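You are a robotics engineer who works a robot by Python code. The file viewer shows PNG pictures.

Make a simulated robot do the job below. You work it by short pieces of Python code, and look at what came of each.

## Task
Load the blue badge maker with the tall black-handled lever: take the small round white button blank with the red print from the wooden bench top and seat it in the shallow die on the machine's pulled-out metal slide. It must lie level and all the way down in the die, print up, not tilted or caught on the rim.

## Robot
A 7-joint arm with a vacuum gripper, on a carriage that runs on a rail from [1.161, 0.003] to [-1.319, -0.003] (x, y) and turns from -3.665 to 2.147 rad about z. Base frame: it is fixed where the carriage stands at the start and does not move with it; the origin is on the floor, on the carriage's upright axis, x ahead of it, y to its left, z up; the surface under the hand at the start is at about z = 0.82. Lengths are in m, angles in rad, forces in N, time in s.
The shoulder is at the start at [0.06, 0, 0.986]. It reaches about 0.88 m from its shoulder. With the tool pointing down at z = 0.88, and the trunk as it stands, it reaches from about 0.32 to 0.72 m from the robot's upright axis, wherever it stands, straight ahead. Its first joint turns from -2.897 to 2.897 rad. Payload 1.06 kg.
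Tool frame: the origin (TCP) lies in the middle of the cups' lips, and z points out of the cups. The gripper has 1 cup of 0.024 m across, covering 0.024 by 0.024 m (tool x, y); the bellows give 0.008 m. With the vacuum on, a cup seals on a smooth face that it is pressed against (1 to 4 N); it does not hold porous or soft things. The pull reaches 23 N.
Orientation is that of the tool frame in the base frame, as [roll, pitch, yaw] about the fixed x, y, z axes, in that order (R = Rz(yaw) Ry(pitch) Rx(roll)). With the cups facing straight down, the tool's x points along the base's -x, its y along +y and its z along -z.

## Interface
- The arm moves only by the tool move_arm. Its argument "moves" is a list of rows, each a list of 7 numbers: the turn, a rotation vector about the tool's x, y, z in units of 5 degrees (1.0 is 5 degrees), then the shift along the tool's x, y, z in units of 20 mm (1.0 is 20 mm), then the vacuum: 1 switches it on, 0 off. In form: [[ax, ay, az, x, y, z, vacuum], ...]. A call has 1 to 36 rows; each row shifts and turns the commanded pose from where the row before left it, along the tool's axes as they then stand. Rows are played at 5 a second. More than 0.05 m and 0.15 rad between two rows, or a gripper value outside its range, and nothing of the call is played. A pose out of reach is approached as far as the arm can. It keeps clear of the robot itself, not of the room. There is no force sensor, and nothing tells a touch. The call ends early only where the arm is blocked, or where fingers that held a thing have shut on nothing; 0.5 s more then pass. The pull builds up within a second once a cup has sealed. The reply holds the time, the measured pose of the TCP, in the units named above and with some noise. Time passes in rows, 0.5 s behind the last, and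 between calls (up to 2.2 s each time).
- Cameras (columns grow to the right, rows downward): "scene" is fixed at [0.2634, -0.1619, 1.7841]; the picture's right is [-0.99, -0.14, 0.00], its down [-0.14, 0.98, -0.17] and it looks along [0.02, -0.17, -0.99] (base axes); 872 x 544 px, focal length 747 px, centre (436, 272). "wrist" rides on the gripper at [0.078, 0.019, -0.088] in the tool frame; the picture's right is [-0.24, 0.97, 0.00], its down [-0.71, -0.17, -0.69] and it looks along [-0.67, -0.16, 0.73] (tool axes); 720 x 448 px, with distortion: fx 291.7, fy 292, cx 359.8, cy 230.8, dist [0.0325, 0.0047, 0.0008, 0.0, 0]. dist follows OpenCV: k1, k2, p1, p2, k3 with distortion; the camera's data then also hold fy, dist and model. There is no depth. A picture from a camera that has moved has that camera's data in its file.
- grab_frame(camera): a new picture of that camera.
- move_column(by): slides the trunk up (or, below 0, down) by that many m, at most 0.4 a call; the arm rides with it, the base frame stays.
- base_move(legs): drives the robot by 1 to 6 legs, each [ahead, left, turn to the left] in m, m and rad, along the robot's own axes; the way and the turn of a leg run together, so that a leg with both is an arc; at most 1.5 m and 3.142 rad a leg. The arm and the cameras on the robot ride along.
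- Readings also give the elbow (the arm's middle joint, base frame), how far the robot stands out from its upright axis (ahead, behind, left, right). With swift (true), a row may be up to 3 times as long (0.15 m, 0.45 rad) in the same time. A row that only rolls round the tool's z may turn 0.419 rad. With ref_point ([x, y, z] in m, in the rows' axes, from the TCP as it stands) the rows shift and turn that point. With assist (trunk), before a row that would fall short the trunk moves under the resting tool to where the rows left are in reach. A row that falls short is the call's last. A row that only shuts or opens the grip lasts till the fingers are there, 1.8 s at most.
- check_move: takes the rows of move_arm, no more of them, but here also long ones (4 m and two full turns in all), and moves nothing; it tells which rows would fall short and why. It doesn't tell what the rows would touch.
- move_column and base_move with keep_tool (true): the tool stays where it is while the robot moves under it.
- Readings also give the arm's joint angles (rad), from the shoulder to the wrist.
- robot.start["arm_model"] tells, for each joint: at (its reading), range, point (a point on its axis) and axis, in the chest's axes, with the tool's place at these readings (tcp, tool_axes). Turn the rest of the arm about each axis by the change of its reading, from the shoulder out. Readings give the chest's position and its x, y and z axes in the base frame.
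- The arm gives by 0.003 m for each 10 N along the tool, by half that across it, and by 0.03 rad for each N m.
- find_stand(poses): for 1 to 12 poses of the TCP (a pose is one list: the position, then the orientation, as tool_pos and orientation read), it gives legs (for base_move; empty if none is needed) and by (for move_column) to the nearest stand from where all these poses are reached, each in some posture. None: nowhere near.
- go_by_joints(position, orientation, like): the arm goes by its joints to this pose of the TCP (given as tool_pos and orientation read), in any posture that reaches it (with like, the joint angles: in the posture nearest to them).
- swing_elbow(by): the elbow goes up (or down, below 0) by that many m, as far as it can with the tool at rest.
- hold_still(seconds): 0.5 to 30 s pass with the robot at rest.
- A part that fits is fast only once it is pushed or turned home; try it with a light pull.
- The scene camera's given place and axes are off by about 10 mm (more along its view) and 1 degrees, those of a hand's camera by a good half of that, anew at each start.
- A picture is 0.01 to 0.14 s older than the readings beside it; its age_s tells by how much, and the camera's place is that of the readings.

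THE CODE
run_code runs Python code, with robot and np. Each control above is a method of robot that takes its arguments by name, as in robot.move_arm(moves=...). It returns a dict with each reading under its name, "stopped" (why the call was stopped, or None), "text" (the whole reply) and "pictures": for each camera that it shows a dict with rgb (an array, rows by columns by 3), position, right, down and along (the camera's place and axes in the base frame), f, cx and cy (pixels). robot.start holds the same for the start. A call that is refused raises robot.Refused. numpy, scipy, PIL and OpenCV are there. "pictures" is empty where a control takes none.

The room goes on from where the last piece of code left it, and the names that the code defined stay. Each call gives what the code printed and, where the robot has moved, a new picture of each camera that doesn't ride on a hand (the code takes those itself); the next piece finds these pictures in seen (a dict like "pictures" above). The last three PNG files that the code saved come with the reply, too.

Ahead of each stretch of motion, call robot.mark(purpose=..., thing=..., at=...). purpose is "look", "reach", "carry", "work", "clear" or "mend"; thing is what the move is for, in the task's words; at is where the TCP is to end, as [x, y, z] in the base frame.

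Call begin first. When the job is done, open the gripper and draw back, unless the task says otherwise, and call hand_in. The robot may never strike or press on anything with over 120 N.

Request:
begin()

```text
The code runs in /workdir/runs/start0.
time_s: 0.0
tool_pos: [0.0463, -0.3732, 1.1387]
orientation: [3.139, 0.0, 3.141]
joint angles: [1.127, -0.045, -0.461, 1.663, -0.019, 1.518, -1.587]
elbow: [0.0519, -0.0232, 1.32]
trunk travel left (down, up): [-0.393, 0.197]
robot x, y, heading: [-0.0042, 0.0028, -0.002]
stands out: [1.371, 1.529, 0.219, 0.411]
chest position: [-0.0002, -0.0002, 0.985]
chest axes: [[1.0, 0.0, 0.0], [0.0, 1.0, 0.0], [0.0, 0.0, 1.0]]
at 0 s; pictures: scene
```

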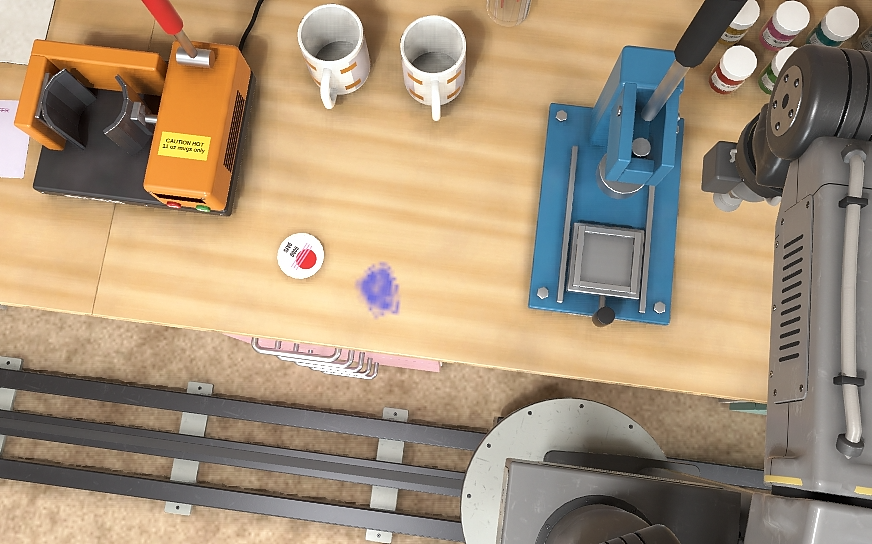

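```python
import numpy as np, cv2
from PIL import Image
s=robot.start
for k,v in s.items():
    if k!='pictures': print(k, v)
print(s['pictures'].keys())
for k,p in s['pictures'].items():
    print({a:b for a,b in p.items() if a!='rgb'})
r=robot.grab_frame(camera='wrist')
print(r['text'])
pw=r['pictures']['wrist']
print({a:b for a,b in pw.items() if a!='rgb'})
Image.fromarray(pw['rgb']).resize((1440,896),Image.LANCZOS).save('w0.png')
sc=s['pictures']['scene']
Image.fromarray(sc['rgb'][20:360,500:780]).resize((1120,1360),Image.LANCZOS).save('s_mach.png')
Image.fromarray(sc['rgb'][215:300,255:345]).resize((900,850),Image.LANCZOS).save('s_blank.png')
```

```text
stopped None
text time_s: 0.0
tool_pos: [0.0463, -0.3732, 1.1387]
orientation: [3.139, 0.0, 3.141]
joint angles: [1.127, -0.045, -0.461, 1.663, -0.019, 1.518, -1.587]
elbow: [0.0519, -0.0232, 1.32]
trunk travel left (down, up): [-0.393, 0.197]
robot x, y, heading: [-0.0042, 0.0028, -0.002]
stands out: [1.371, 1.529, 0.219, 0.411]
chest position: [-0.0002, -0.0002, 0.985]
chest axes: [[1.0, 0.0, 0.0], [0.0, 1.0, 0.0], [0.0, 0.0, 1.0]]
time_s 0.0
tool_pos [0.0463, -0.3732, 1.1387]
orientation [3.139, 0.0, 3.141]
joint angles [1.127, -0.045, -0.461, 1.663, -0.019, 1.518, -1.587]
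elbow [0.0519, -0.0232, 1.32]
trunk travel left (down, up) [-0.393, 0.197]
robot x, y, heading [-0.0042, 0.0028, -0.002]
stands out [1.371, 1.529, 0.219, 0.411]
chest position [-0.0002, -0.0002, 0.985]
chest axes [[1.0, 0.0, 0.0], [0.0, 1.0, 0.0], [0.0, 0.0, 1.0]]
arm_model {'at': [1.12801, -0.04468, -0.46042, 1.66365, -0.01972, 1.51809, -1.58703], 'range': [[-2.86234, 2.86234], [-1.46608, 2.05949], [-2.56563, 2.56563], [0.03491, 2.56563], [-2.86234, 2.86234], [-2.00713, 2.00713], [-3.00197, 3.00197]], 'point': [[0.06, 0.0, -0.1637], [0.06, 0.0, 0.0], [0.0581, 0.004, 0.0993], [0.053, -0.0236, 0.3325], [0.0504, -0.1366, 0.3636], [0.0466, -0.3726, 0.3511], [0.0466, -0.3726, 0.2811]], 'axis': [[0.0, 0.0, -1.0], [0.9035, 0.4285, 0.0], [-0.0192, 0.0404, 0.999], [0.9997, -0.0173, 0.0199], [-0.0162, -0.9985, -0.0527], [0.9999, -0.0162, 0.0001], [0.0001, 0.0, -1.0]], 'slides': [False, False, False, False, False, False, False], 'tcp': [0.0466, -0.3726, 0.1531], 'tool_axes': [[-1.0, 0.0, -0.0001], [0.0, 1.0, 0.0], [0.0001, 0.0, -1.0]]}
dict_keys(['scene', 'wrist'])
{'position': array([ 0.2634, -0.1619,  1.7841]), 'right': array([-0.9904, -0.138 ,  0.    ]), 'down': array([-0.136 ,  0.9762, -0.1687]), 'along': array([ 0.0233, -0.1671, -0.9857]), 'f': 747.3, 'cx': 436.0, 'cy': 272.0, 'age_s': 0.13}
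{'position': array([-0.0318, -0.3527,  1.2261]), 'right': array([2.353e-01, 9.719e-01, 4.000e-04]), 'down': array([ 0.7093, -0.172 ,  0.6836]), 'along': array([ 0.6645, -0.1606, -0.7299]), 'f': 291.7, 'cx': 359.8, 'cy': 230.8, 'fy': 292.0, 'dist': array([0.0325, 0.0047, 0.0008, 0.    , 0.    ]), 'model': 'radial', 'age_s': 0.122}
taken
{'position': array([-0.0318, -0.3527,  1.2261]), 'right': array([2.353e-01, 9.719e-01, 4.000e-04]), 'down': array([ 0.7093, -0.172 ,  0.6836]), 'along': array([ 0.6645, -0.1606, -0.7299]), 'f': 291.7, 'cx': 359.8, 'cy': 230.8, 'fy': 292.0, 'dist': array([0.0325, 0.0047, 0.0008, 0.    , 0.    ]), 'model': 'radial', 'age_s': 0.122}
at 0 s; pictures: w0.png, s_mach.png, s_blank.png
```

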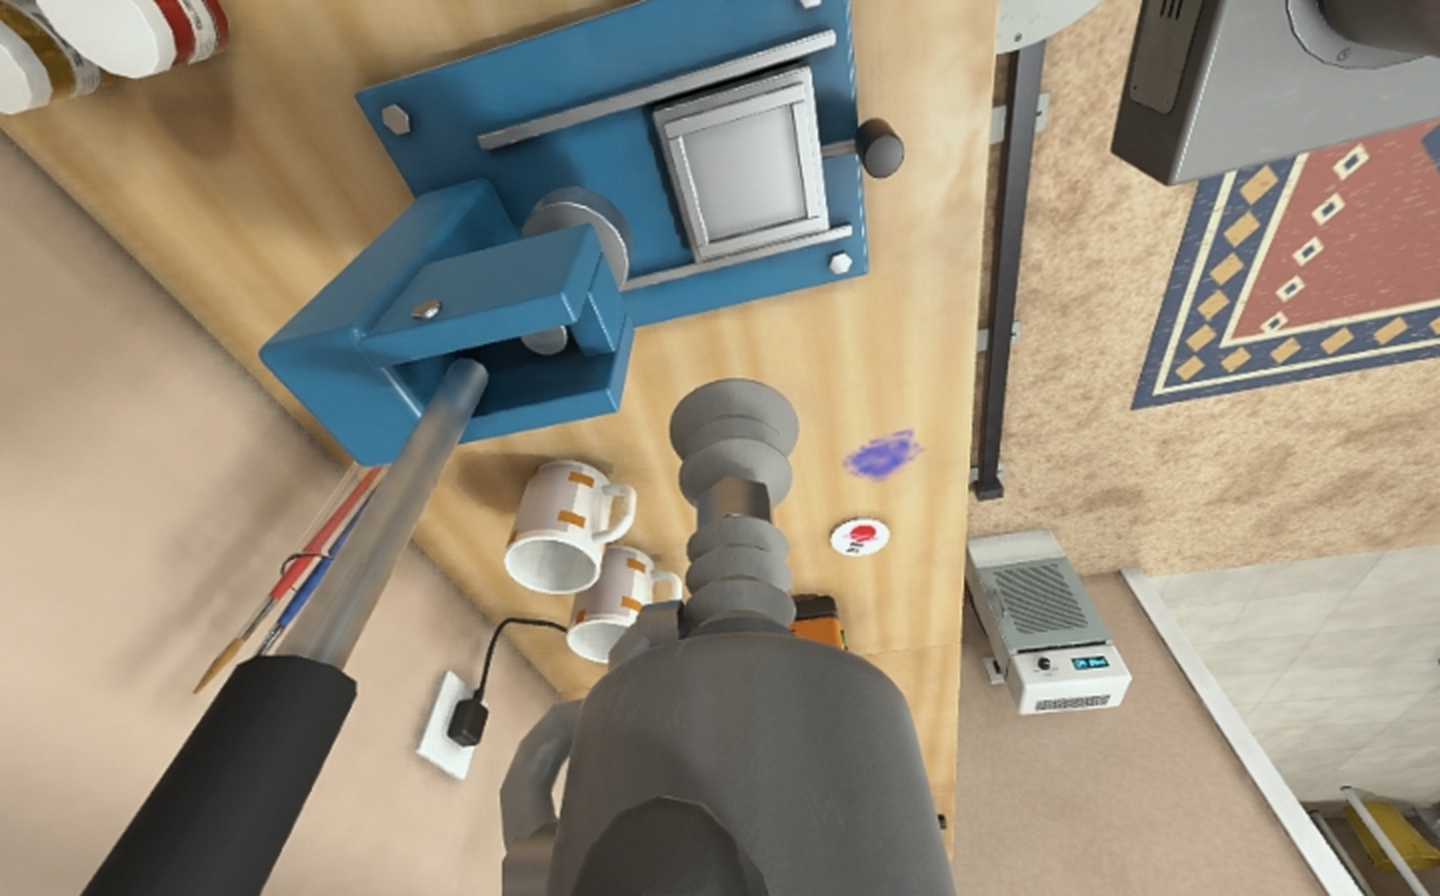

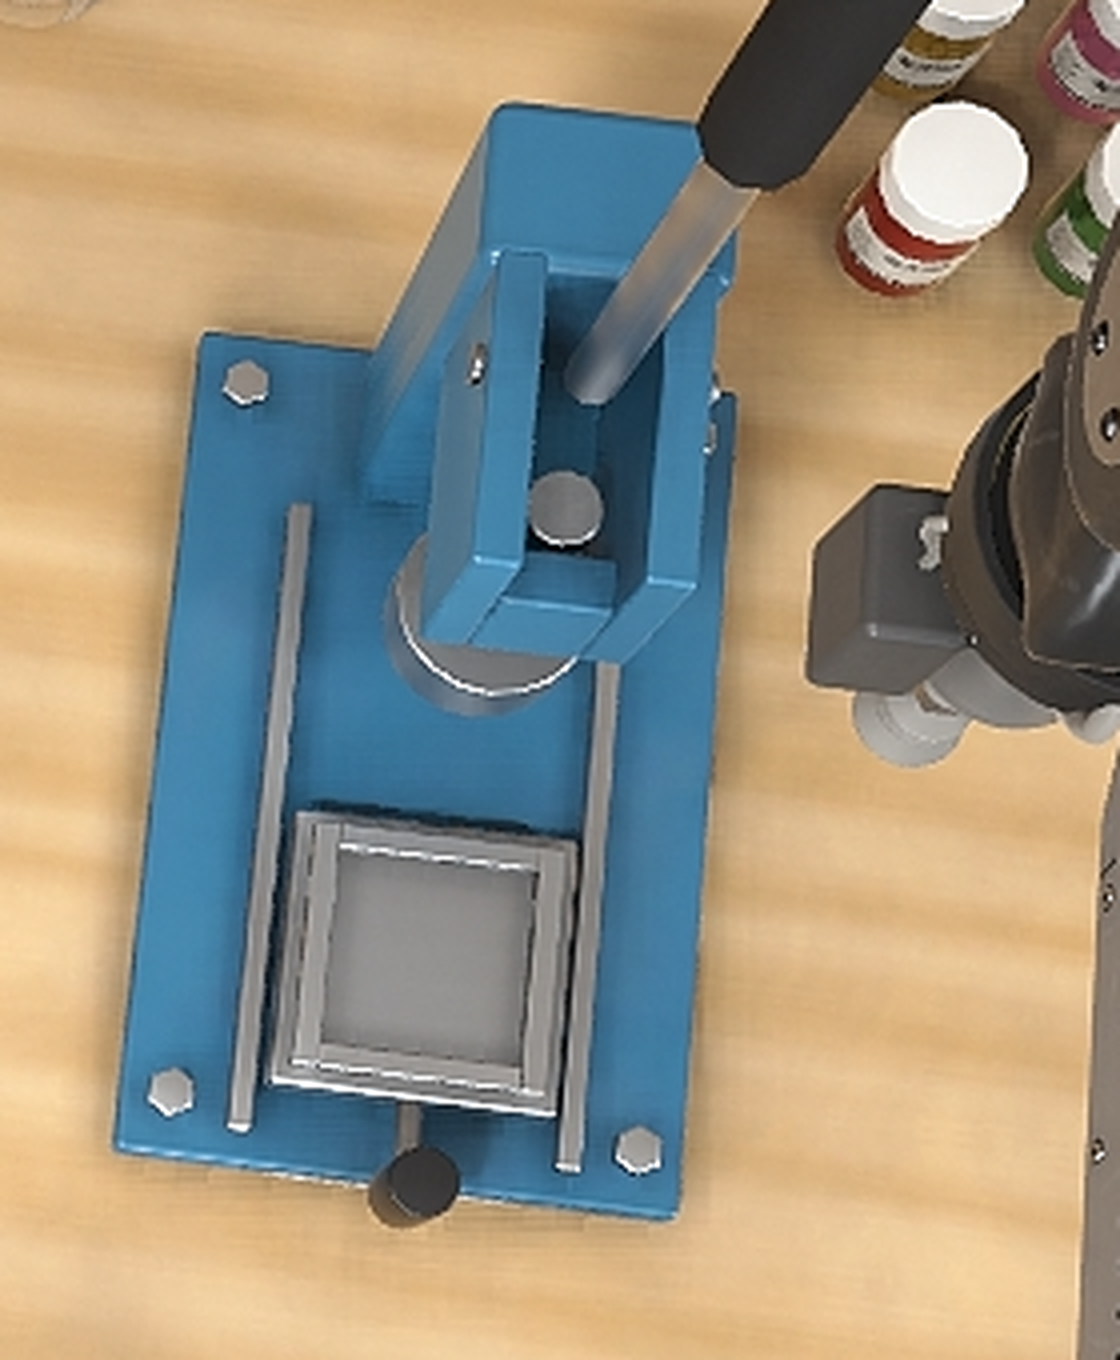

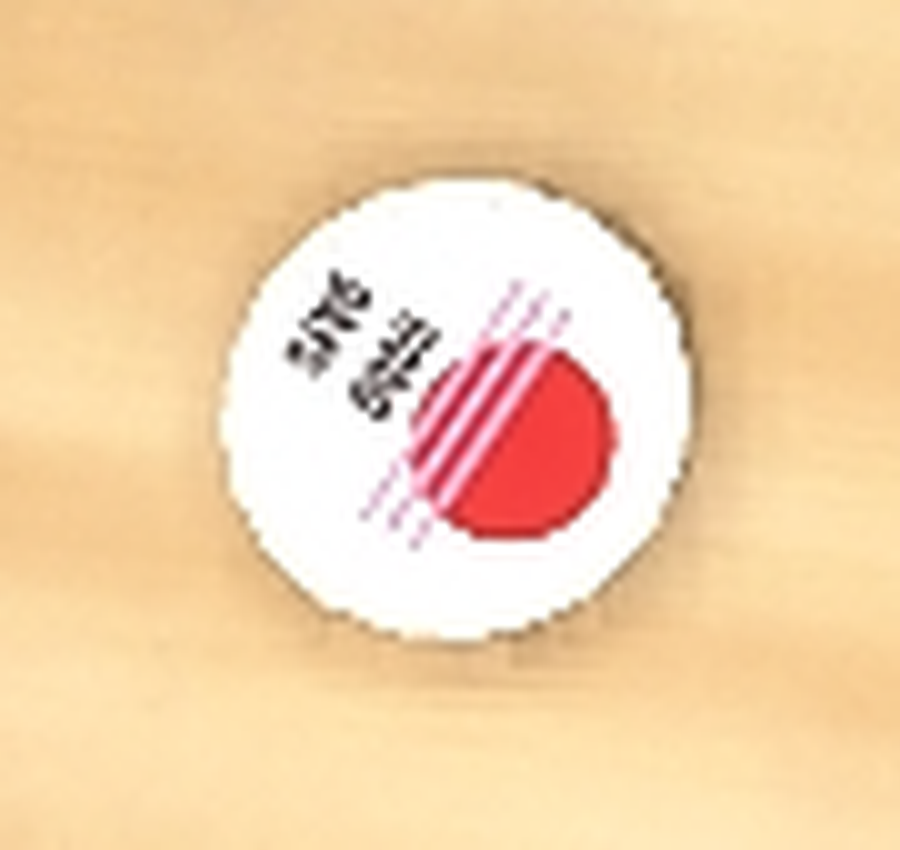

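```python
def ray(p,uv):
    uv=np.array(uv,float).reshape(-1,2)
    if 'dist' in p:
        K=np.array([[p['f'],0,p['cx']],[0,p['fy'],p['cy']],[0,0,1]])
        n=cv2.undistortPoints(uv.reshape(-1,1,2),K,np.array(p['dist'])).reshape(-1,2)
    else:
        n=(uv-[p['cx'],p['cy']])/p['f']
    d=n[:,:1]*p['right']+n[:,1:]*p['down']+p['along']
    return d/np.linalg.norm(d,axis=1,keepdims=True)
def onz(p,uv,z):
    d=ray(p,uv); t=(z-p['position'][2])/d[:,2]
    return p['position']+d*t[:,None]
def proj(p,X):
    X=np.array(X,float).reshape(-1,3)-p['position']
    c=np.stack([X@p['right'],X@p['down'],X@p['along']],1)
    if 'dist' in p:
        K=np.array([[p['f'],0,p['cx']],[0,p['fy'],p['cy']],[0,0,1]])
        return cv2.projectPoints(c,np.zeros(3),np.zeros(3),K,np.array(p['dist']))[0].reshape(-1,2)
    return c[:,:2]/c[:,2:]*p['f']+[p['cx'],p['cy']]
def tri(obs):
    A=np.zeros((3,3));b=np.zeros(3)
    for p,uv in obs:
        d=ray(p,uv)[0];M=np.eye(3)-np.outer(d,d);A+=M;b+=M@p['position']
    X=np.linalg.solve(A,b)
    return X,[np.round(proj(p,X)[0]-uv,1) for p,uv in obs]
def avg(cam,n=6):
    ps=[robot.grab_frame(camera=cam)['pictures'][cam] for i in range(n)]
    q=dict(ps[0]); q['rgb']=np.mean([p['rgb'].astype(float) for p in ps],0)
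    for k in ['position','right','down','along']: q[k]=np.mean([p[k] for p in ps],0)
    return q
def crop(p,x0,y0,x1,y1,k,name,grid=10,pts=None,gain=None):
    im=np.clip(p['rgb'],0,255)[y0:y1,x0:x1].astype(np.float32)
    if gain is not None: im=np.clip((im-gain[0])*255/(gain[1]-gain[0]),0,255)
    im=np.clip(cv2.resize(im,None,fx=k,fy=k,interpolation=cv2.INTER_CUBIC),0,255).astype(np.uint8).copy()
    if grid:
        for x in range((x0//grid+1)*grid,x1,grid):
            X=int((x-x0+.5)*k); cv2.line(im,(X,0),(X,8),(255,0,0),1); cv2.putText(im,str(x),(X-12,20),0,0.4,(255,0,0),1)
        for y in range((y0//grid+1)*grid,y1,grid):
            Y=int((y-y0+.5)*k); cv2.line(im,(0,Y),(8,Y),(255,0,0),1); cv2.putText(im,str(y),(10,Y+4),0,0.4,(255,0,0),1)
    if pts is not None:
        for u,v in pts: cv2.circle(im,(int(round((u-x0+.5)*k)),int(round((v-y0+.5)*k))),1,(0,255,0),-1)
    Image.fromarray(im).save(name)
S0=avg('scene',8); W0=avg('wrist',8)
print(W0['position'],S0['position'])
crop(S0,555,210,660,330,10,'a.png')
crop(W0,315,15,460,145,8,'b.png')
crop(W0,405,250,455,290,20,'c.png')
for name,a,b in [('blank',(300.7,255.7),(429.5,268)),('bolt',(542.3,292.3),(420,131)),('bolt2',(659.2,307),(405,-1)),('knob',(604.8,315),(441,77)),('ram',(641,146.6),(272,166))]:
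    print(name,tri([(S0,a),(W0,b)]))
```

```text
[-0.0318 -0.3527  1.2261] [ 0.2634 -0.1619  1.7841]
blank (array([ 0.46278929, -0.32141567,  0.83331354]), [array([-0.1, -1. ]), array([ 0.6, -0.3])])
bolt (array([ 0.14998991, -0.31370258,  0.85373931]), [array([-0.3, -1.1]), array([ 0.9, -0.6])])
bolt2 (array([ 0.00826799, -0.31513532,  0.8675004 ]), [array([-1.5, -2.8]), array([ 3.1, -3.9])])
knob (array([ 0.07776247, -0.29074166,  0.89235   ]), [array([-0.7, -1.4]), array([ 1.5, -1.3])])
ram (array([ 0.07959388, -0.46060683,  1.001964  ]), [array([-0.7,  2.2]), array([-2.7,  0.8])])
at 0 s; pictures: a.png, b.png, c.png
```

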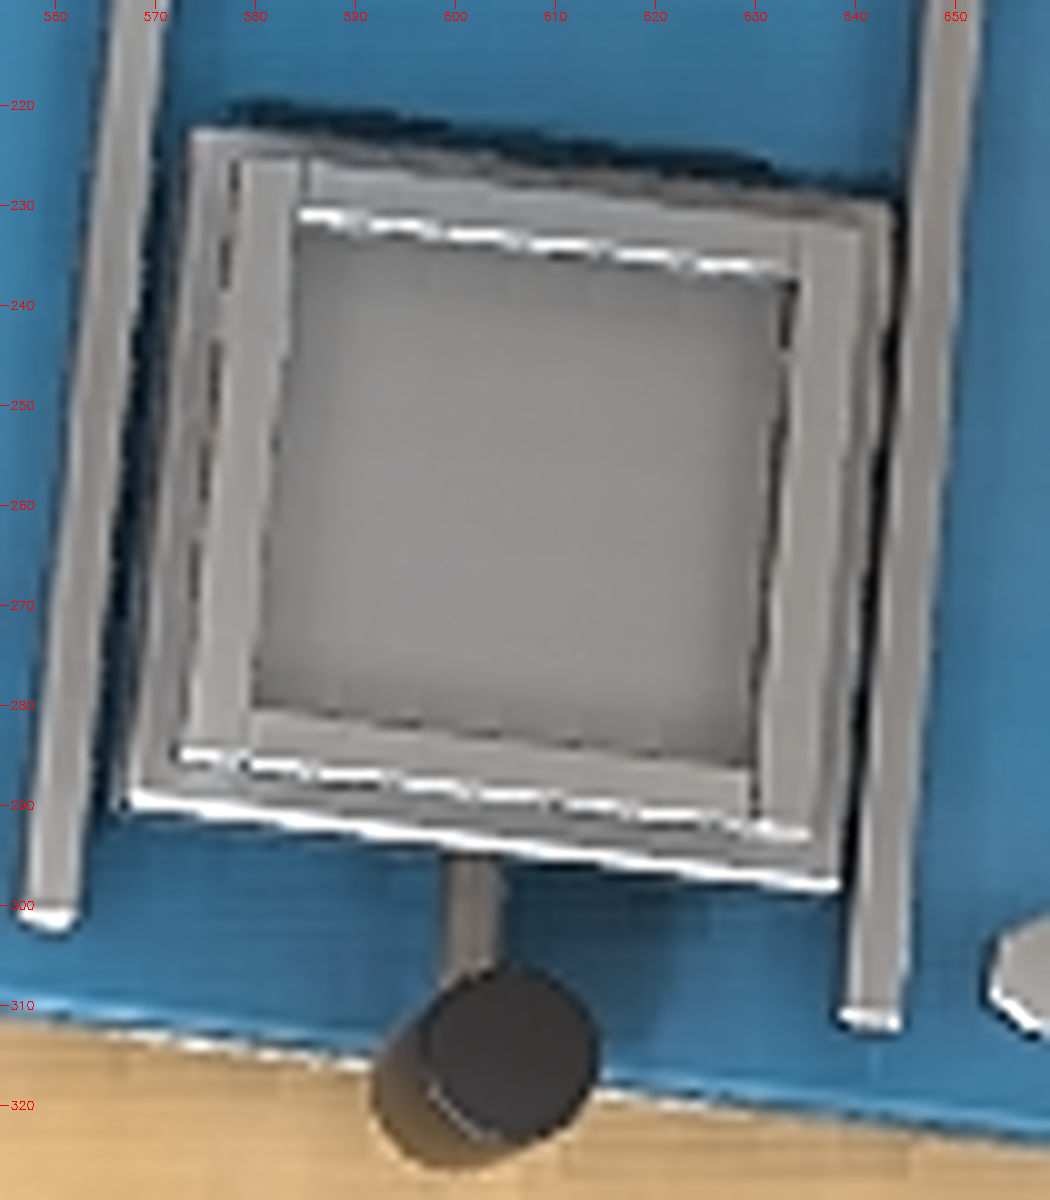

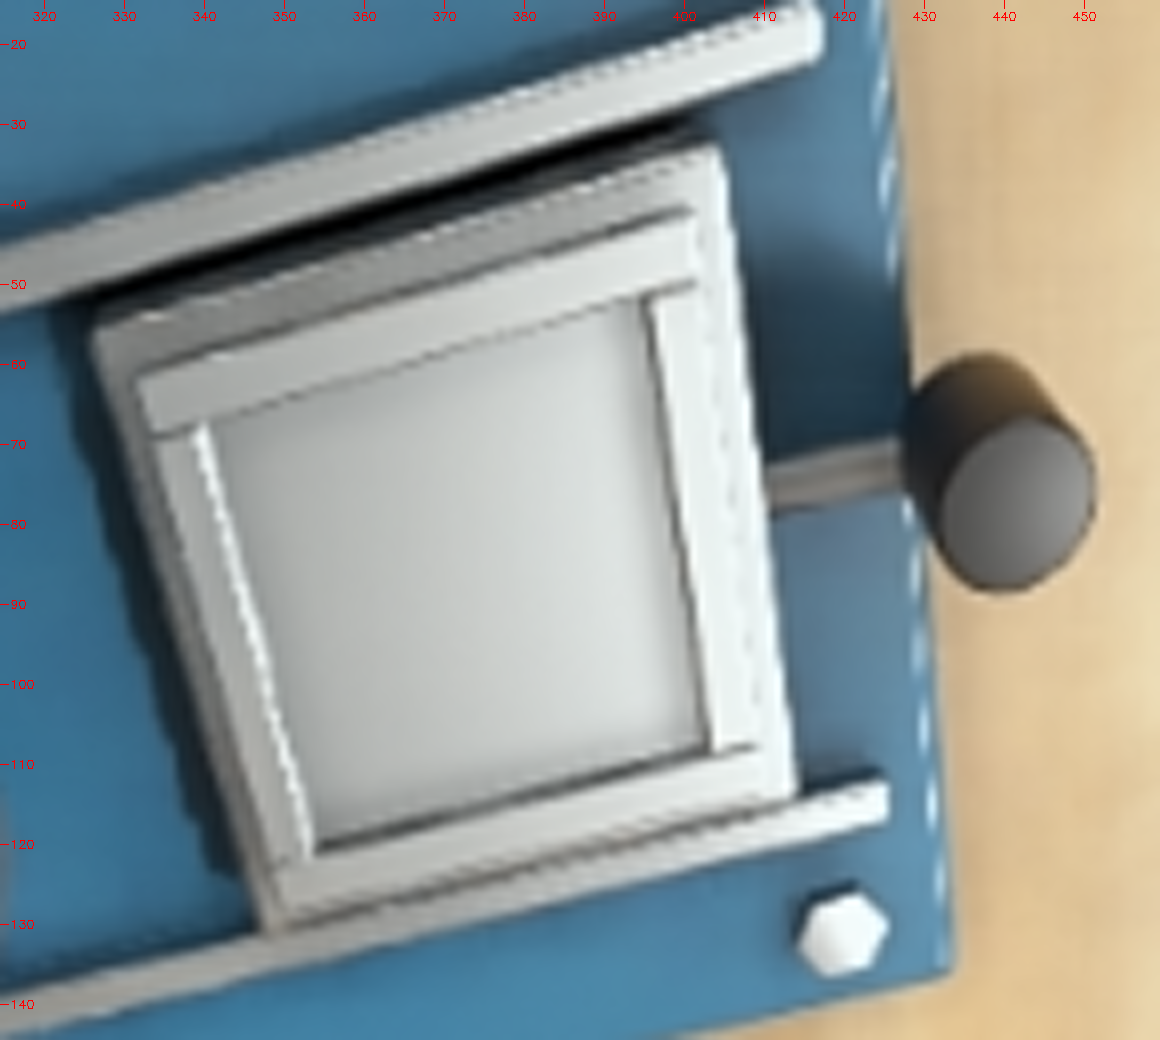

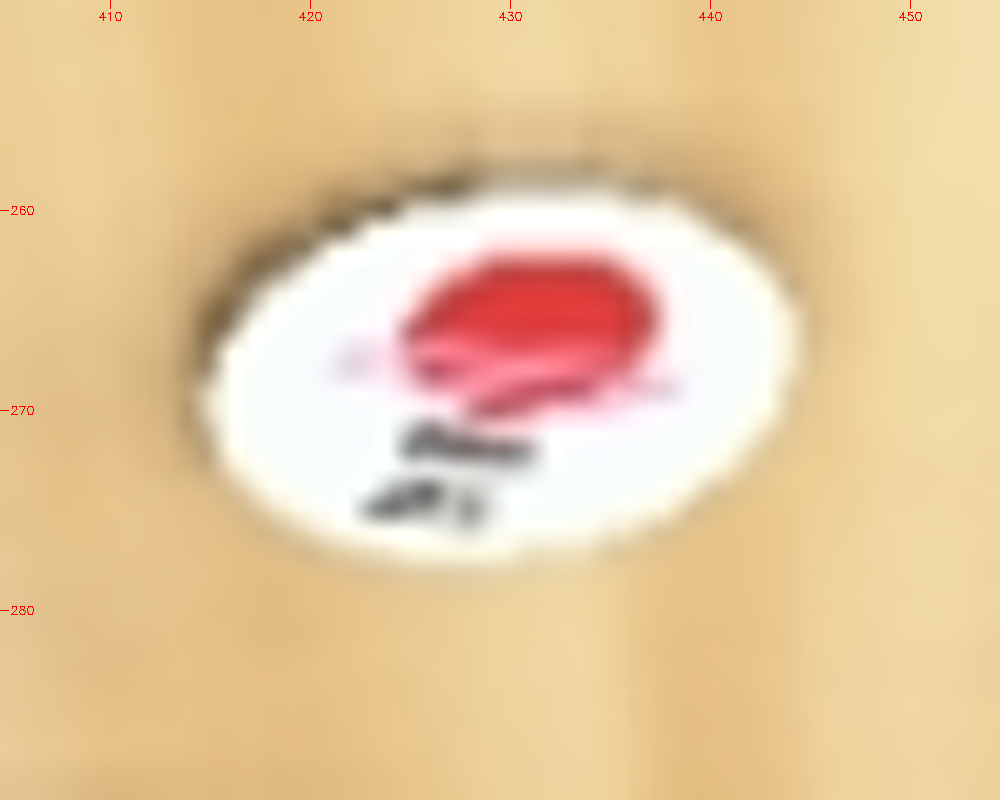

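```python
dS=[(584.2,230.5),(634.3,236.3),(629.8,286.5),(579.5,280.3)]
dW=[(353,121.3),(339,67.7),(395.7,51.5),(403.5,108.5)]
D=[]
for a,b in zip(dS,dW):
    X,e=tri([(S0,a),(W0,b)]);D.append(X);print(X.round(4),e)
D=np.array(D);print(D.mean(0),np.linalg.norm(D-np.roll(D,1,0),axis=1))
for z in (0.85,0.86,0.87):
    for p,uv in((S0,dS),(W0,dW)):
        Q=onz(p,uv,z);print(z,Q.mean(0).round(4),np.linalg.norm(Q-np.roll(Q,1,0),axis=1).round(4))
for name,a,b in [('head top front +x',(618.5,160),(307,201)),('head top front -x',(673.5,166.5),(281,146)),('head low front -x',(655,185),(295,112)),('handle start',(688,58),(150,335)),('col back +x',(624,46),(180,232))]:
    print(name,tri([(S0,a),(W0,b)]))
print(proj(S0,[[0.0463,-0.3732,1.1387],[0.0463,-0.3732,1.2387],[0.0463,-0.3732,1.2667],[0.0463,-0.3732,1.3367]]))
print(proj(W0,[[0.0463,-0.3732,1.1387]]))
crop(S0,680,20,872,240,6,'a.png')
crop(W0,300,170,440,330,7,'b.png')
```

```text
[ 0.1091 -0.3946  0.8733] [array([-0.1, -0.6]), array([ 0.5, -0.3])]
[ 0.0479 -0.3941  0.8794] [array([-0.1, -0.4]), array([ 0.4, -0.3])]
[ 0.0475 -0.3322  0.8768] [array([-0.5, -1.4]), array([ 1.4, -1.3])]
[ 0.1085 -0.332   0.8724] [array([-0.3, -1.1]), array([ 1. , -0.8])]
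[ 0.07823834 -0.36322228  0.87547006] [0.0626528  0.06149157 0.06193033 0.06112869]
0.85 [ 0.0726 -0.3678  0.85  ] [0.0651 0.0642 0.0655 0.0638]
0.85 [ 0.0865 -0.3652  0.85  ] [0.0661 0.0638 0.0659 0.0635]
0.86 [ 0.0746 -0.3656  0.86  ] [0.0644 0.0636 0.0648 0.0631]
0.86 [ 0.0833 -0.3648  0.86  ] [0.0643 0.0621 0.0641 0.0618]
0.87 [ 0.0766 -0.3634  0.87  ] [0.0637 0.0629 0.0641 0.0624]
0.87 [ 0.0802 -0.3645  0.87  ] [0.0626 0.0604 0.0623 0.0601]
head top front +x (array([ 0.1068868 , -0.4346485 ,  1.02478221]), [array([-0.4,  1.5]), array([-1.7,  0.7])])
head top front -x (array([ 0.05099111, -0.43235114,  1.03265647]), [array([-0.5,  1.8]), array([-2.6,  0.9])])
head low front -x (array([ 0.05155977, -0.43182784,  0.96898686]), [array([-0.2,  0.9]), array([-1.1,  0.5])])
handle start (array([ 0.0814436 , -0.49259623,  1.15181319]), [array([-1.7,  1.9]), array([-5. ,  1.4])])
col back +x (array([ 0.11398453, -0.56456594,  1.02349856]), [array([-1. ,  1.5]), array([-2.2,  0.3])])
[[709.80930651 195.89697734]
 [757.33832962 160.48550352]
 [773.75442083 148.25470335]
 [823.20719402 111.40994055]]
[[355.92161583 228.77709469]]
at 0 s; pictures: a.png, b.png
```

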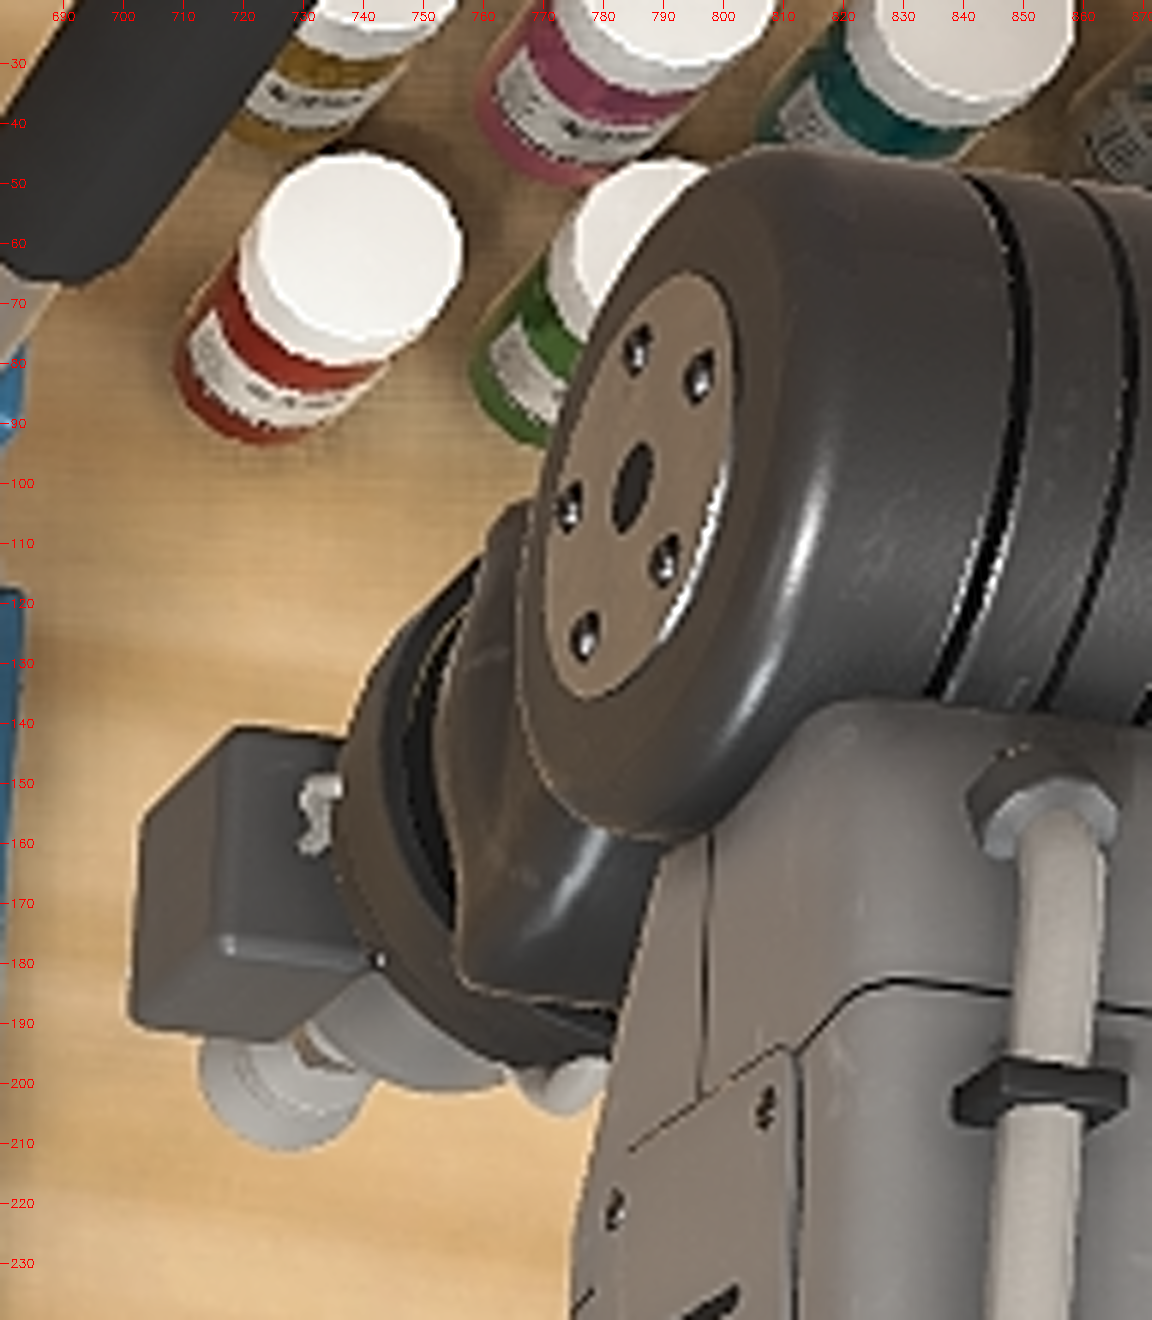

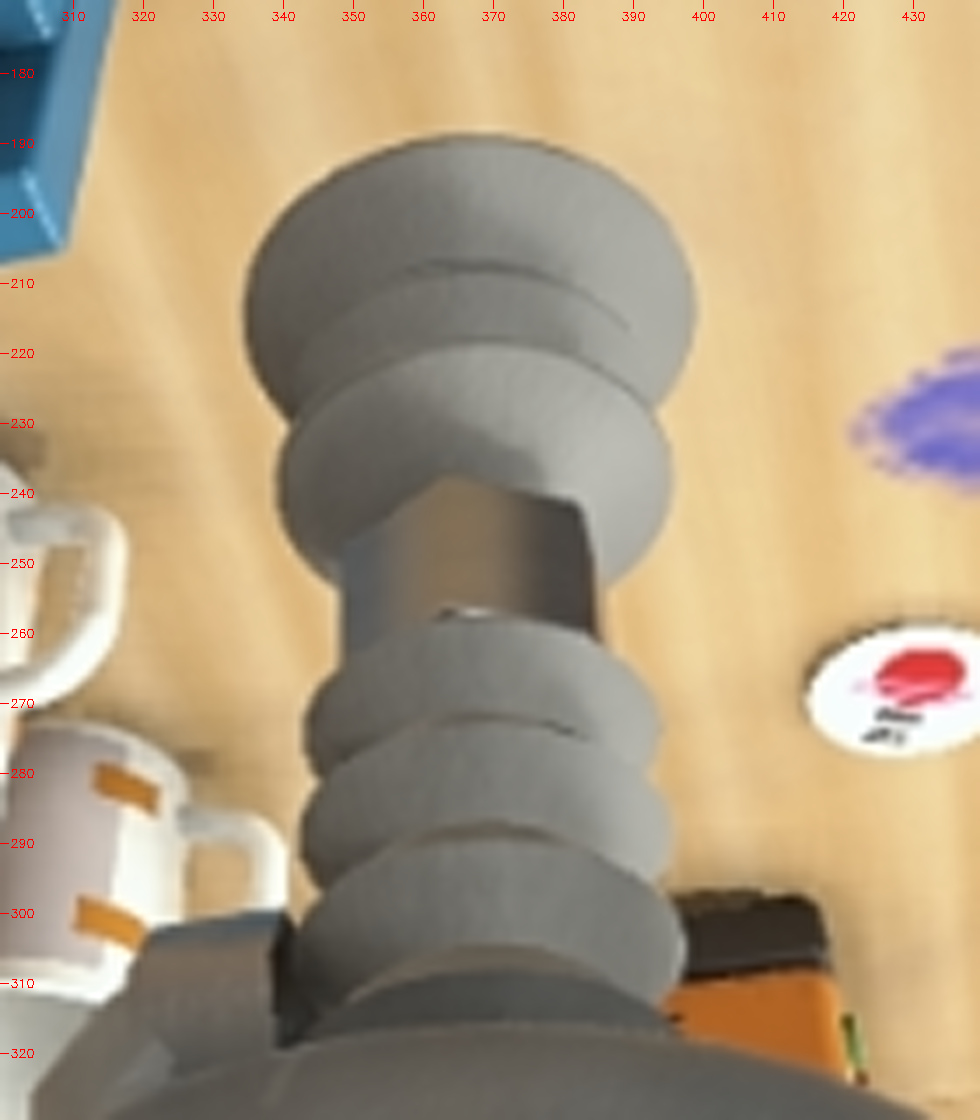

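```python
from scipy.spatial.transform import Rotation as Rot
R0=np.array([[-1,0,0],[0,1,0],[0,0,-1.]])
cmd=np.array([0.0464,-0.3728,1.1383])
def rows_from(pts,vac):
    out=[];c=cmd.copy()
    for p in pts:
        d=R0.T@(p-c)/0.02; out.append([0,0,0,*map(float,d),vac]); c=p
    return out
def bez(ctrl,n):
    ctrl=np.array(ctrl,float);t=np.linspace(0,1,400)
    from math import comb
    m=len(ctrl)-1
    P=sum(comb(m,i)*((1-t)**(m-i)*t**i)[:,None]*ctrl[i] for i in range(m+1))
    L=np.r_[0,np.cumsum(np.linalg.norm(np.diff(P,axis=0),axis=1))]
    u=np.arange(1,n+1)/n; s=(1-np.cos(np.pi*u))/2*L[-1]
    return np.stack([np.interp(s,L,P[:,k]) for k in range(3)],1)
log=[]
def go(pts,vac):
    global cmd
    r=robot.move_arm(moves=rows_from(pts,vac)); cmd=np.array(pts[-1]).copy()
    print(r['text']);print('stopped',r['stopped'],'cmd',cmd.round(4)); log.append((cmd.copy(),r)); return r
tgt=np.array([0.461,-0.321,0.905])
pts=bez([cmd,[0.30,-0.335,1.08],[0.45,-0.322,1.0],tgt],18)
print(np.linalg.norm(np.diff(np.vstack([cmd,pts]),axis=0),axis=1).max())
c=robot.check_move(moves=rows_from(pts,0));print(c['text'])
print(onz(S0,[(225,203),(232,215),(252,70)],0.93),onz(S0,[(232,215)],0.83))
```

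```text
0.04346591759970299
every row is in reach
[[ 0.54116412 -0.35406618  0.93      ]
 [ 0.53032846 -0.34090351  0.93      ]
 [ 0.53951562 -0.52257815  0.93      ]] [[ 0.56158106 -0.36186166  0.83      ]]
at 0 s; pictures: scene
```

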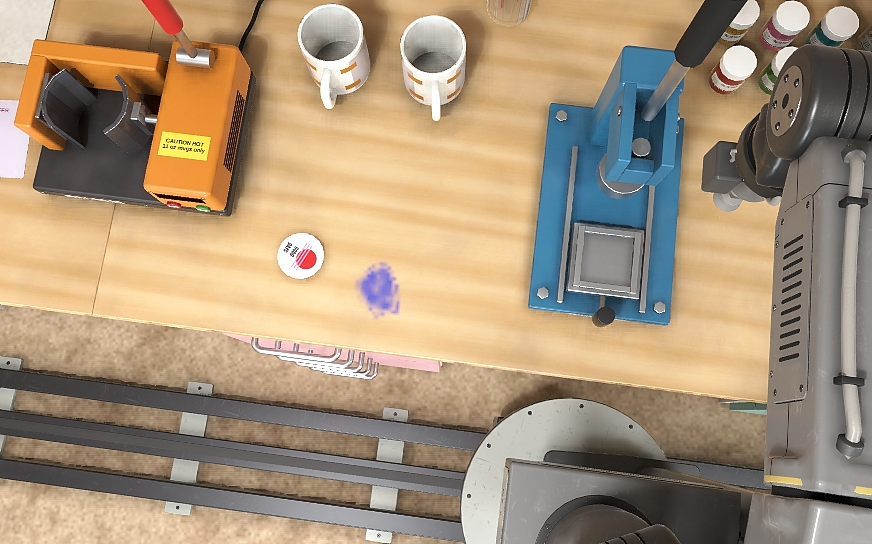

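```python
robot.mark(purpose='reach',thing='button blank',at=[0.461,-0.321,0.826])
r=go(pts,0)
print(r['pictures'].keys())
W1=avg('wrist',6);S1=avg('scene',6);T1=cmd.copy()
print({k:W1[k] for k in ['position','right','down','along']})
crop(W1,0,0,720,448,2,'w1.png',grid=50)
```

```text
time_s: 4.1
tool_pos: [0.4613, -0.3217, 0.9069]
orientation: [3.139, 0.0, 3.141]
joint angles: [0.625, 0.527, -0.066, 1.593, 0.04, 1.023, -0.703]
elbow: [0.2193, -0.1182, 1.2524]
joints allow a turn about the tool's z of: [4.363, -2.967]
trunk travel left (down, up): [-0.393, 0.197]
robot x, y, heading: [-0.0042, 0.0028, -0.002]
stands out: [1.371, 1.529, 0.219, 0.377]
chest position: [-0.0002, -0.0002, 0.985]
chest axes: [[1.0, 0.0, 0.0], [0.0, 1.0, 0.0], [0.0, 0.0, 1.0]]
stopped None cmd [ 0.461 -0.321  0.905]
dict_keys([])
{'position': array([ 0.3844, -0.3021,  0.9919]), 'right': array([0.236 , 0.9718, 0.0011]), 'down': array([ 0.7081, -0.1727,  0.6848]), 'along': array([ 0.6656, -0.1608, -0.7288])}
at 4 s; pictures: scene, w1.png
```

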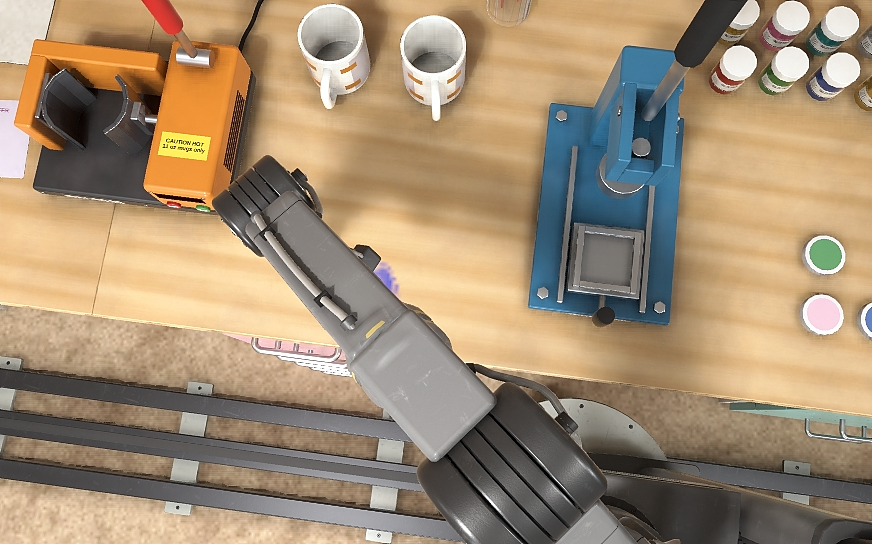

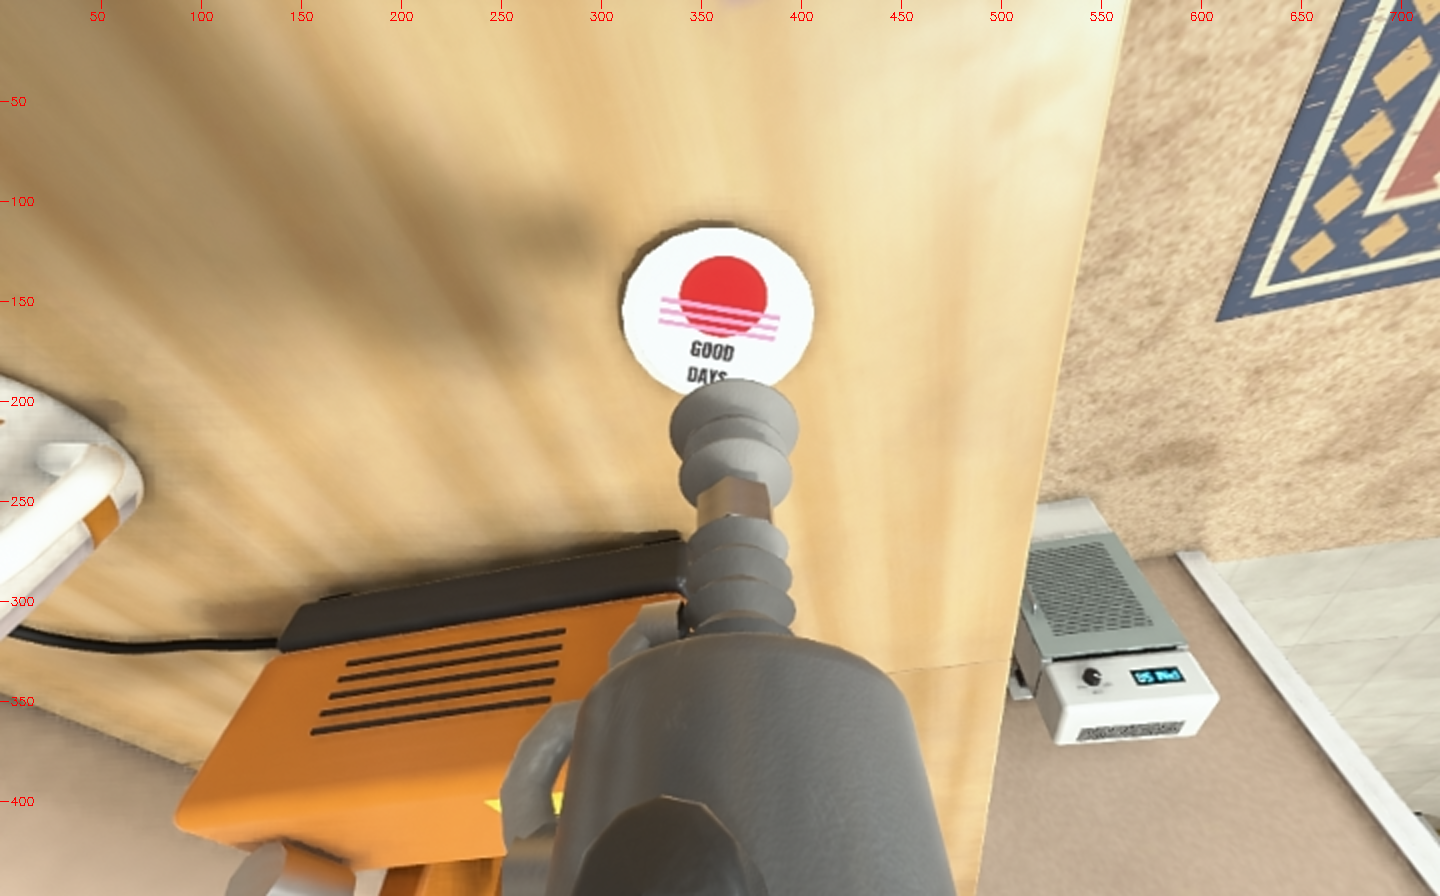

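```python
from scipy.ndimage import map_coordinates, gaussian_filter1d
from scipy.optimize import least_squares
AM=robot.start['arm_model']
def fk(r):
    q=r['joint angles'];T=np.eye(4)
    for i in range(7):
        a=np.array(AM['axis'][i]);a=a/np.linalg.norm(a);p=np.array(AM['point'][i]);R=Rot.from_rotvec(a*(q[i]-AM['at'][i])).as_matrix()
        M=np.eye(4);M[:3,:3]=R;M[:3,3]=p-R@p;T=T@M
    P=T[:3,:3]@AM['tcp']+T[:3,3]+r['chest position'];R=T[:3,:3]@np.array(AM['tool_axes']).T
    return P,R
for rr in (robot.start,r):
    P,R=fk(rr);print(P.round(4),Rot.from_matrix(R@R0.T).as_rotvec().round(4))
def radial_edges(ch,c,a,b,angs,w=5,sign=-1,rot=0):
    out=[]
    Rm=np.array([[np.cos(rot),-np.sin(rot)],[np.sin(rot),np.cos(rot)]])
    for t in np.radians(angs):
        p0=np.array(c)+Rm@[a*np.cos(t),b*np.sin(t)];n=Rm@np.array([np.cos(t)/a,np.sin(t)/b]);n/=np.linalg.norm(n)
        s=np.arange(-w,w+.01,.1);P=p0+s[:,None]*n
        v=map_coordinates(ch,[P[:,1],P[:,0]],order=3,mode='nearest')
        g=sign*gaussian_filter1d(v,5,order=1);i=np.argmax(g)
        out.append(P[i])
    return np.array(out)
eB1=radial_edges(W1['rgb'][...,2],(358.5,156),47.5,43.5,np.arange(118,410,6),w=4)
eB0=radial_edges(W0['rgb'][...,2],(429.5,268.3),15,9.3,np.arange(0,360,15),w=2.5,rot=-0.13)
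eBS=radial_edges(S0['rgb'][...,2],(300.4,255.4),23.3,23,np.arange(0,360,10),w=3)
# cup lip : blue-minus-red separates grey from wood
cm=W0['rgb'][...,0]
eC=radial_edges(cm,(366.7,214),32,25.5,np.arange(150,391,6),w=3,sign=1)
crop(W1,295,100,425,250,8,'a.png',pts=np.vstack([eB1,eC]))
crop(W0,405,250,455,290,16,'b.png',pts=eB0)
crop(S0,270,225,332,287,12,'c.png',pts=eBS)
def circ(Q):
    f=least_squares(lambda x:np.hypot(Q[:,0]-x[0],Q[:,1]-x[1])-x[2],[*Q[:,:2].mean(0),.02],loss='soft_l1',f_scale=3e-4)
    return f.x.round(4),np.std(f.fun).round(5)
for z in (0.82,0.825,0.83,0.835):
    print(z,circ(onz(W1,eB1,z)),circ(onz(W0,eB0,z)),circ(onz(S0,eBS,z)))
print(circ(onz(W1,eC,W1['position'][2]-0.088)-W1['position']))
```

```text
[ 0.0467 -0.3729  1.1384] [-0.001  -0.001   0.0003]
[ 0.4616 -0.3212  0.9053] [ 0.0007 -0.0006  0.0001]
0.82 (array([ 0.4801, -0.326 ,  0.0314]), np.float64(0.00012)) (array([ 0.4824, -0.3217,  0.0309]), np.float64(0.00034)) (array([ 0.466 , -0.3228,  0.0306]), np.float64(0.00026))
0.825 (array([ 0.4773, -0.3253,  0.0305]), np.float64(0.00012)) (array([ 0.4761, -0.3221,  0.0305]), np.float64(0.00034)) (array([ 0.465 , -0.322 ,  0.0305]), np.float64(0.00026))
0.83 (array([ 0.4746, -0.3246,  0.0295]), np.float64(0.00011)) (array([ 0.4697, -0.3225,  0.0302]), np.float64(0.00033)) (array([ 0.4639, -0.3212,  0.0303]), np.float64(0.00026))
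0.835 (array([ 0.4718, -0.3239,  0.0286]), np.float64(0.00011)) (array([ 0.4634, -0.3229,  0.0298]), np.float64(0.00033)) (array([ 0.4629, -0.3203,  0.0301]), np.float64(0.00025))
(array([ 0.073 , -0.0149,  0.0128]), np.float64(8e-05))
at 4 s; pictures: a.png, b.png, c.png
```

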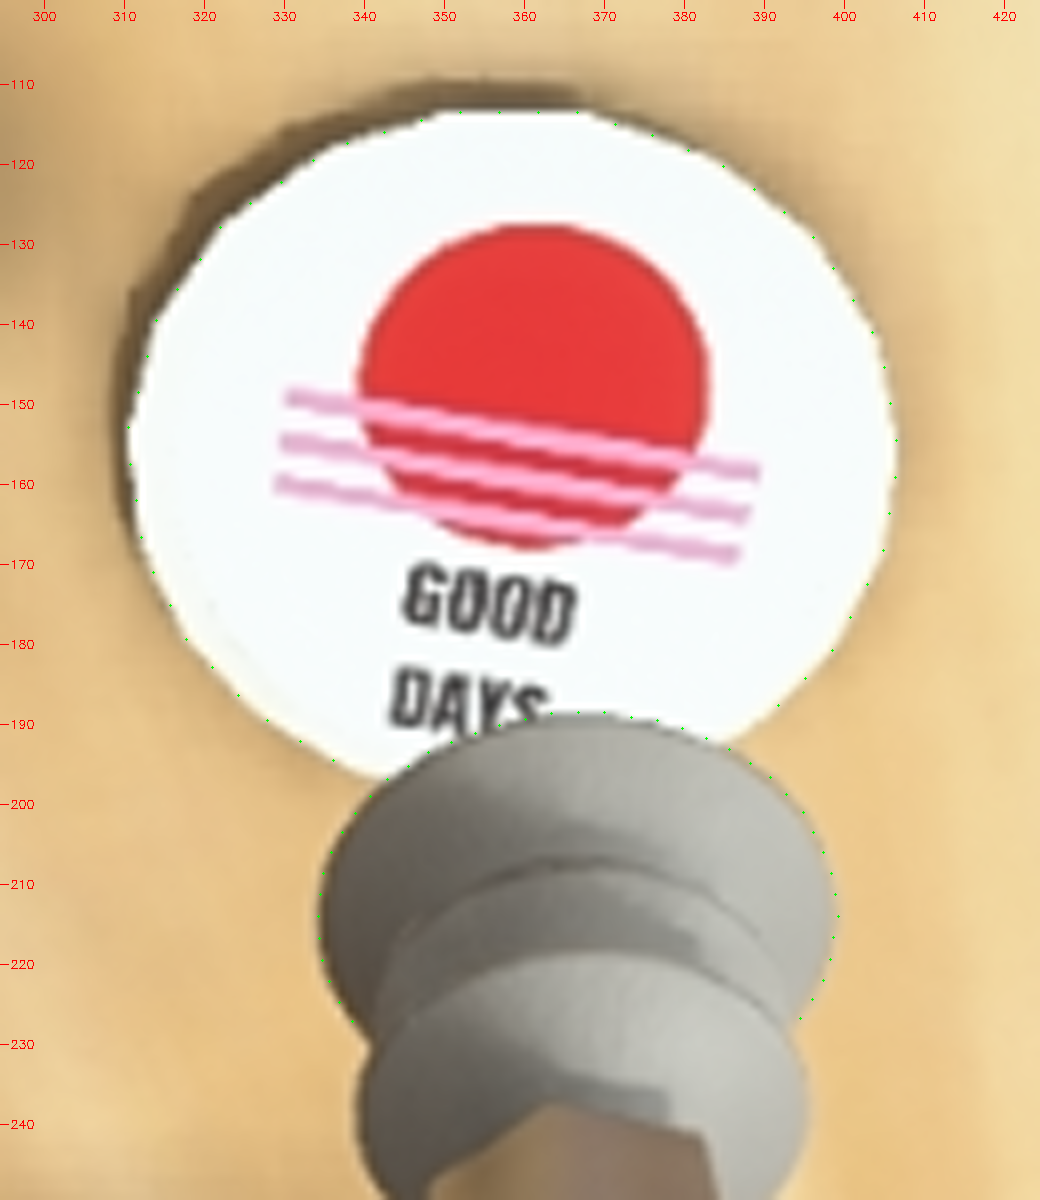

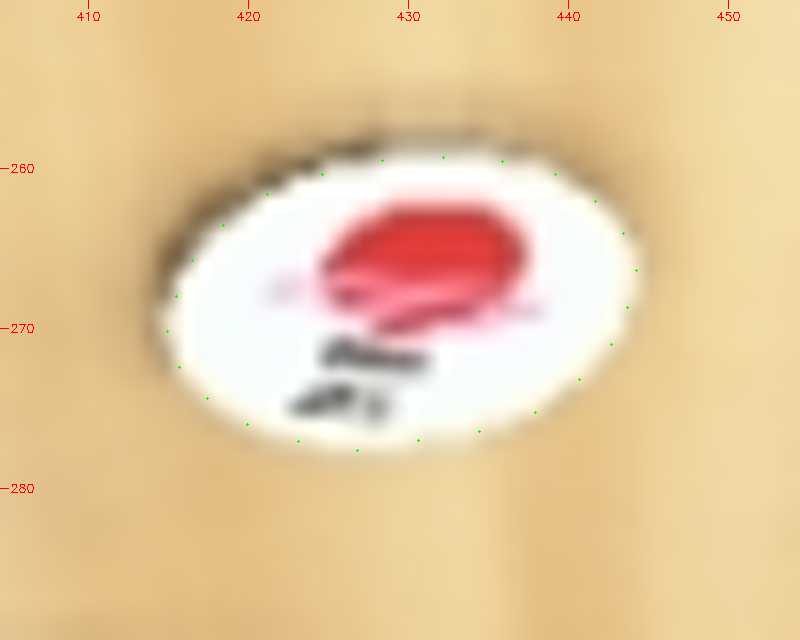

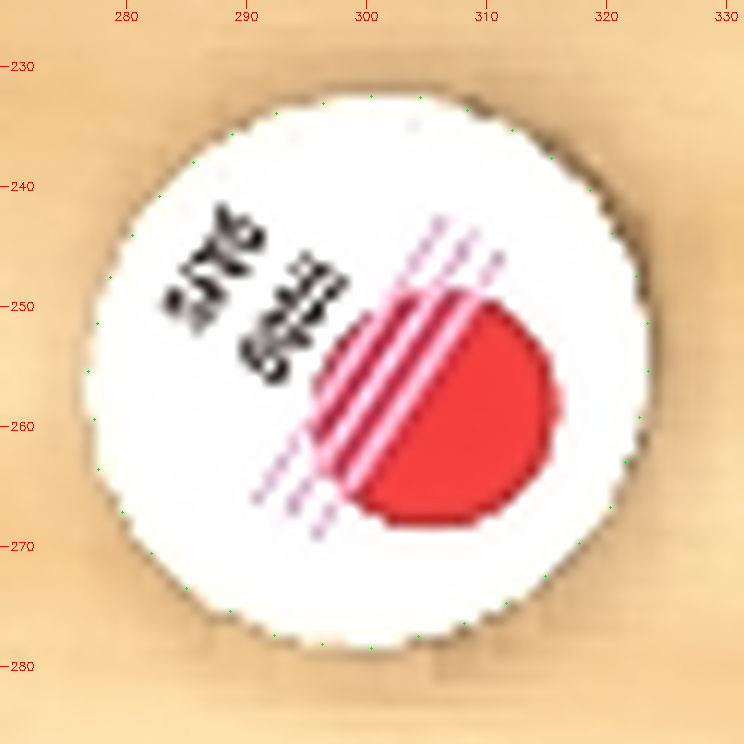

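```python
eCS=radial_edges(S0['rgb'][...,0]-0.3*S0['rgb'][...,2],(727.5,196.6),14.8,14.6,np.arange(20,190,10),w=2,sign=1)
crop(S0,700,175,760,225,14,'a.png',pts=eCS)
crop(W0,470,60,720,380,4,'b.png',grid=20)
crop(W1,490,0,720,390,4,'c.png',grid=20)
print(circ(onz(S0,eCS,1.1384)))
```

```text
(array([ 0.0312, -0.3739,  0.0128]), np.float64(0.00016))
at 4 s; pictures: a.png, b.png, c.png
```

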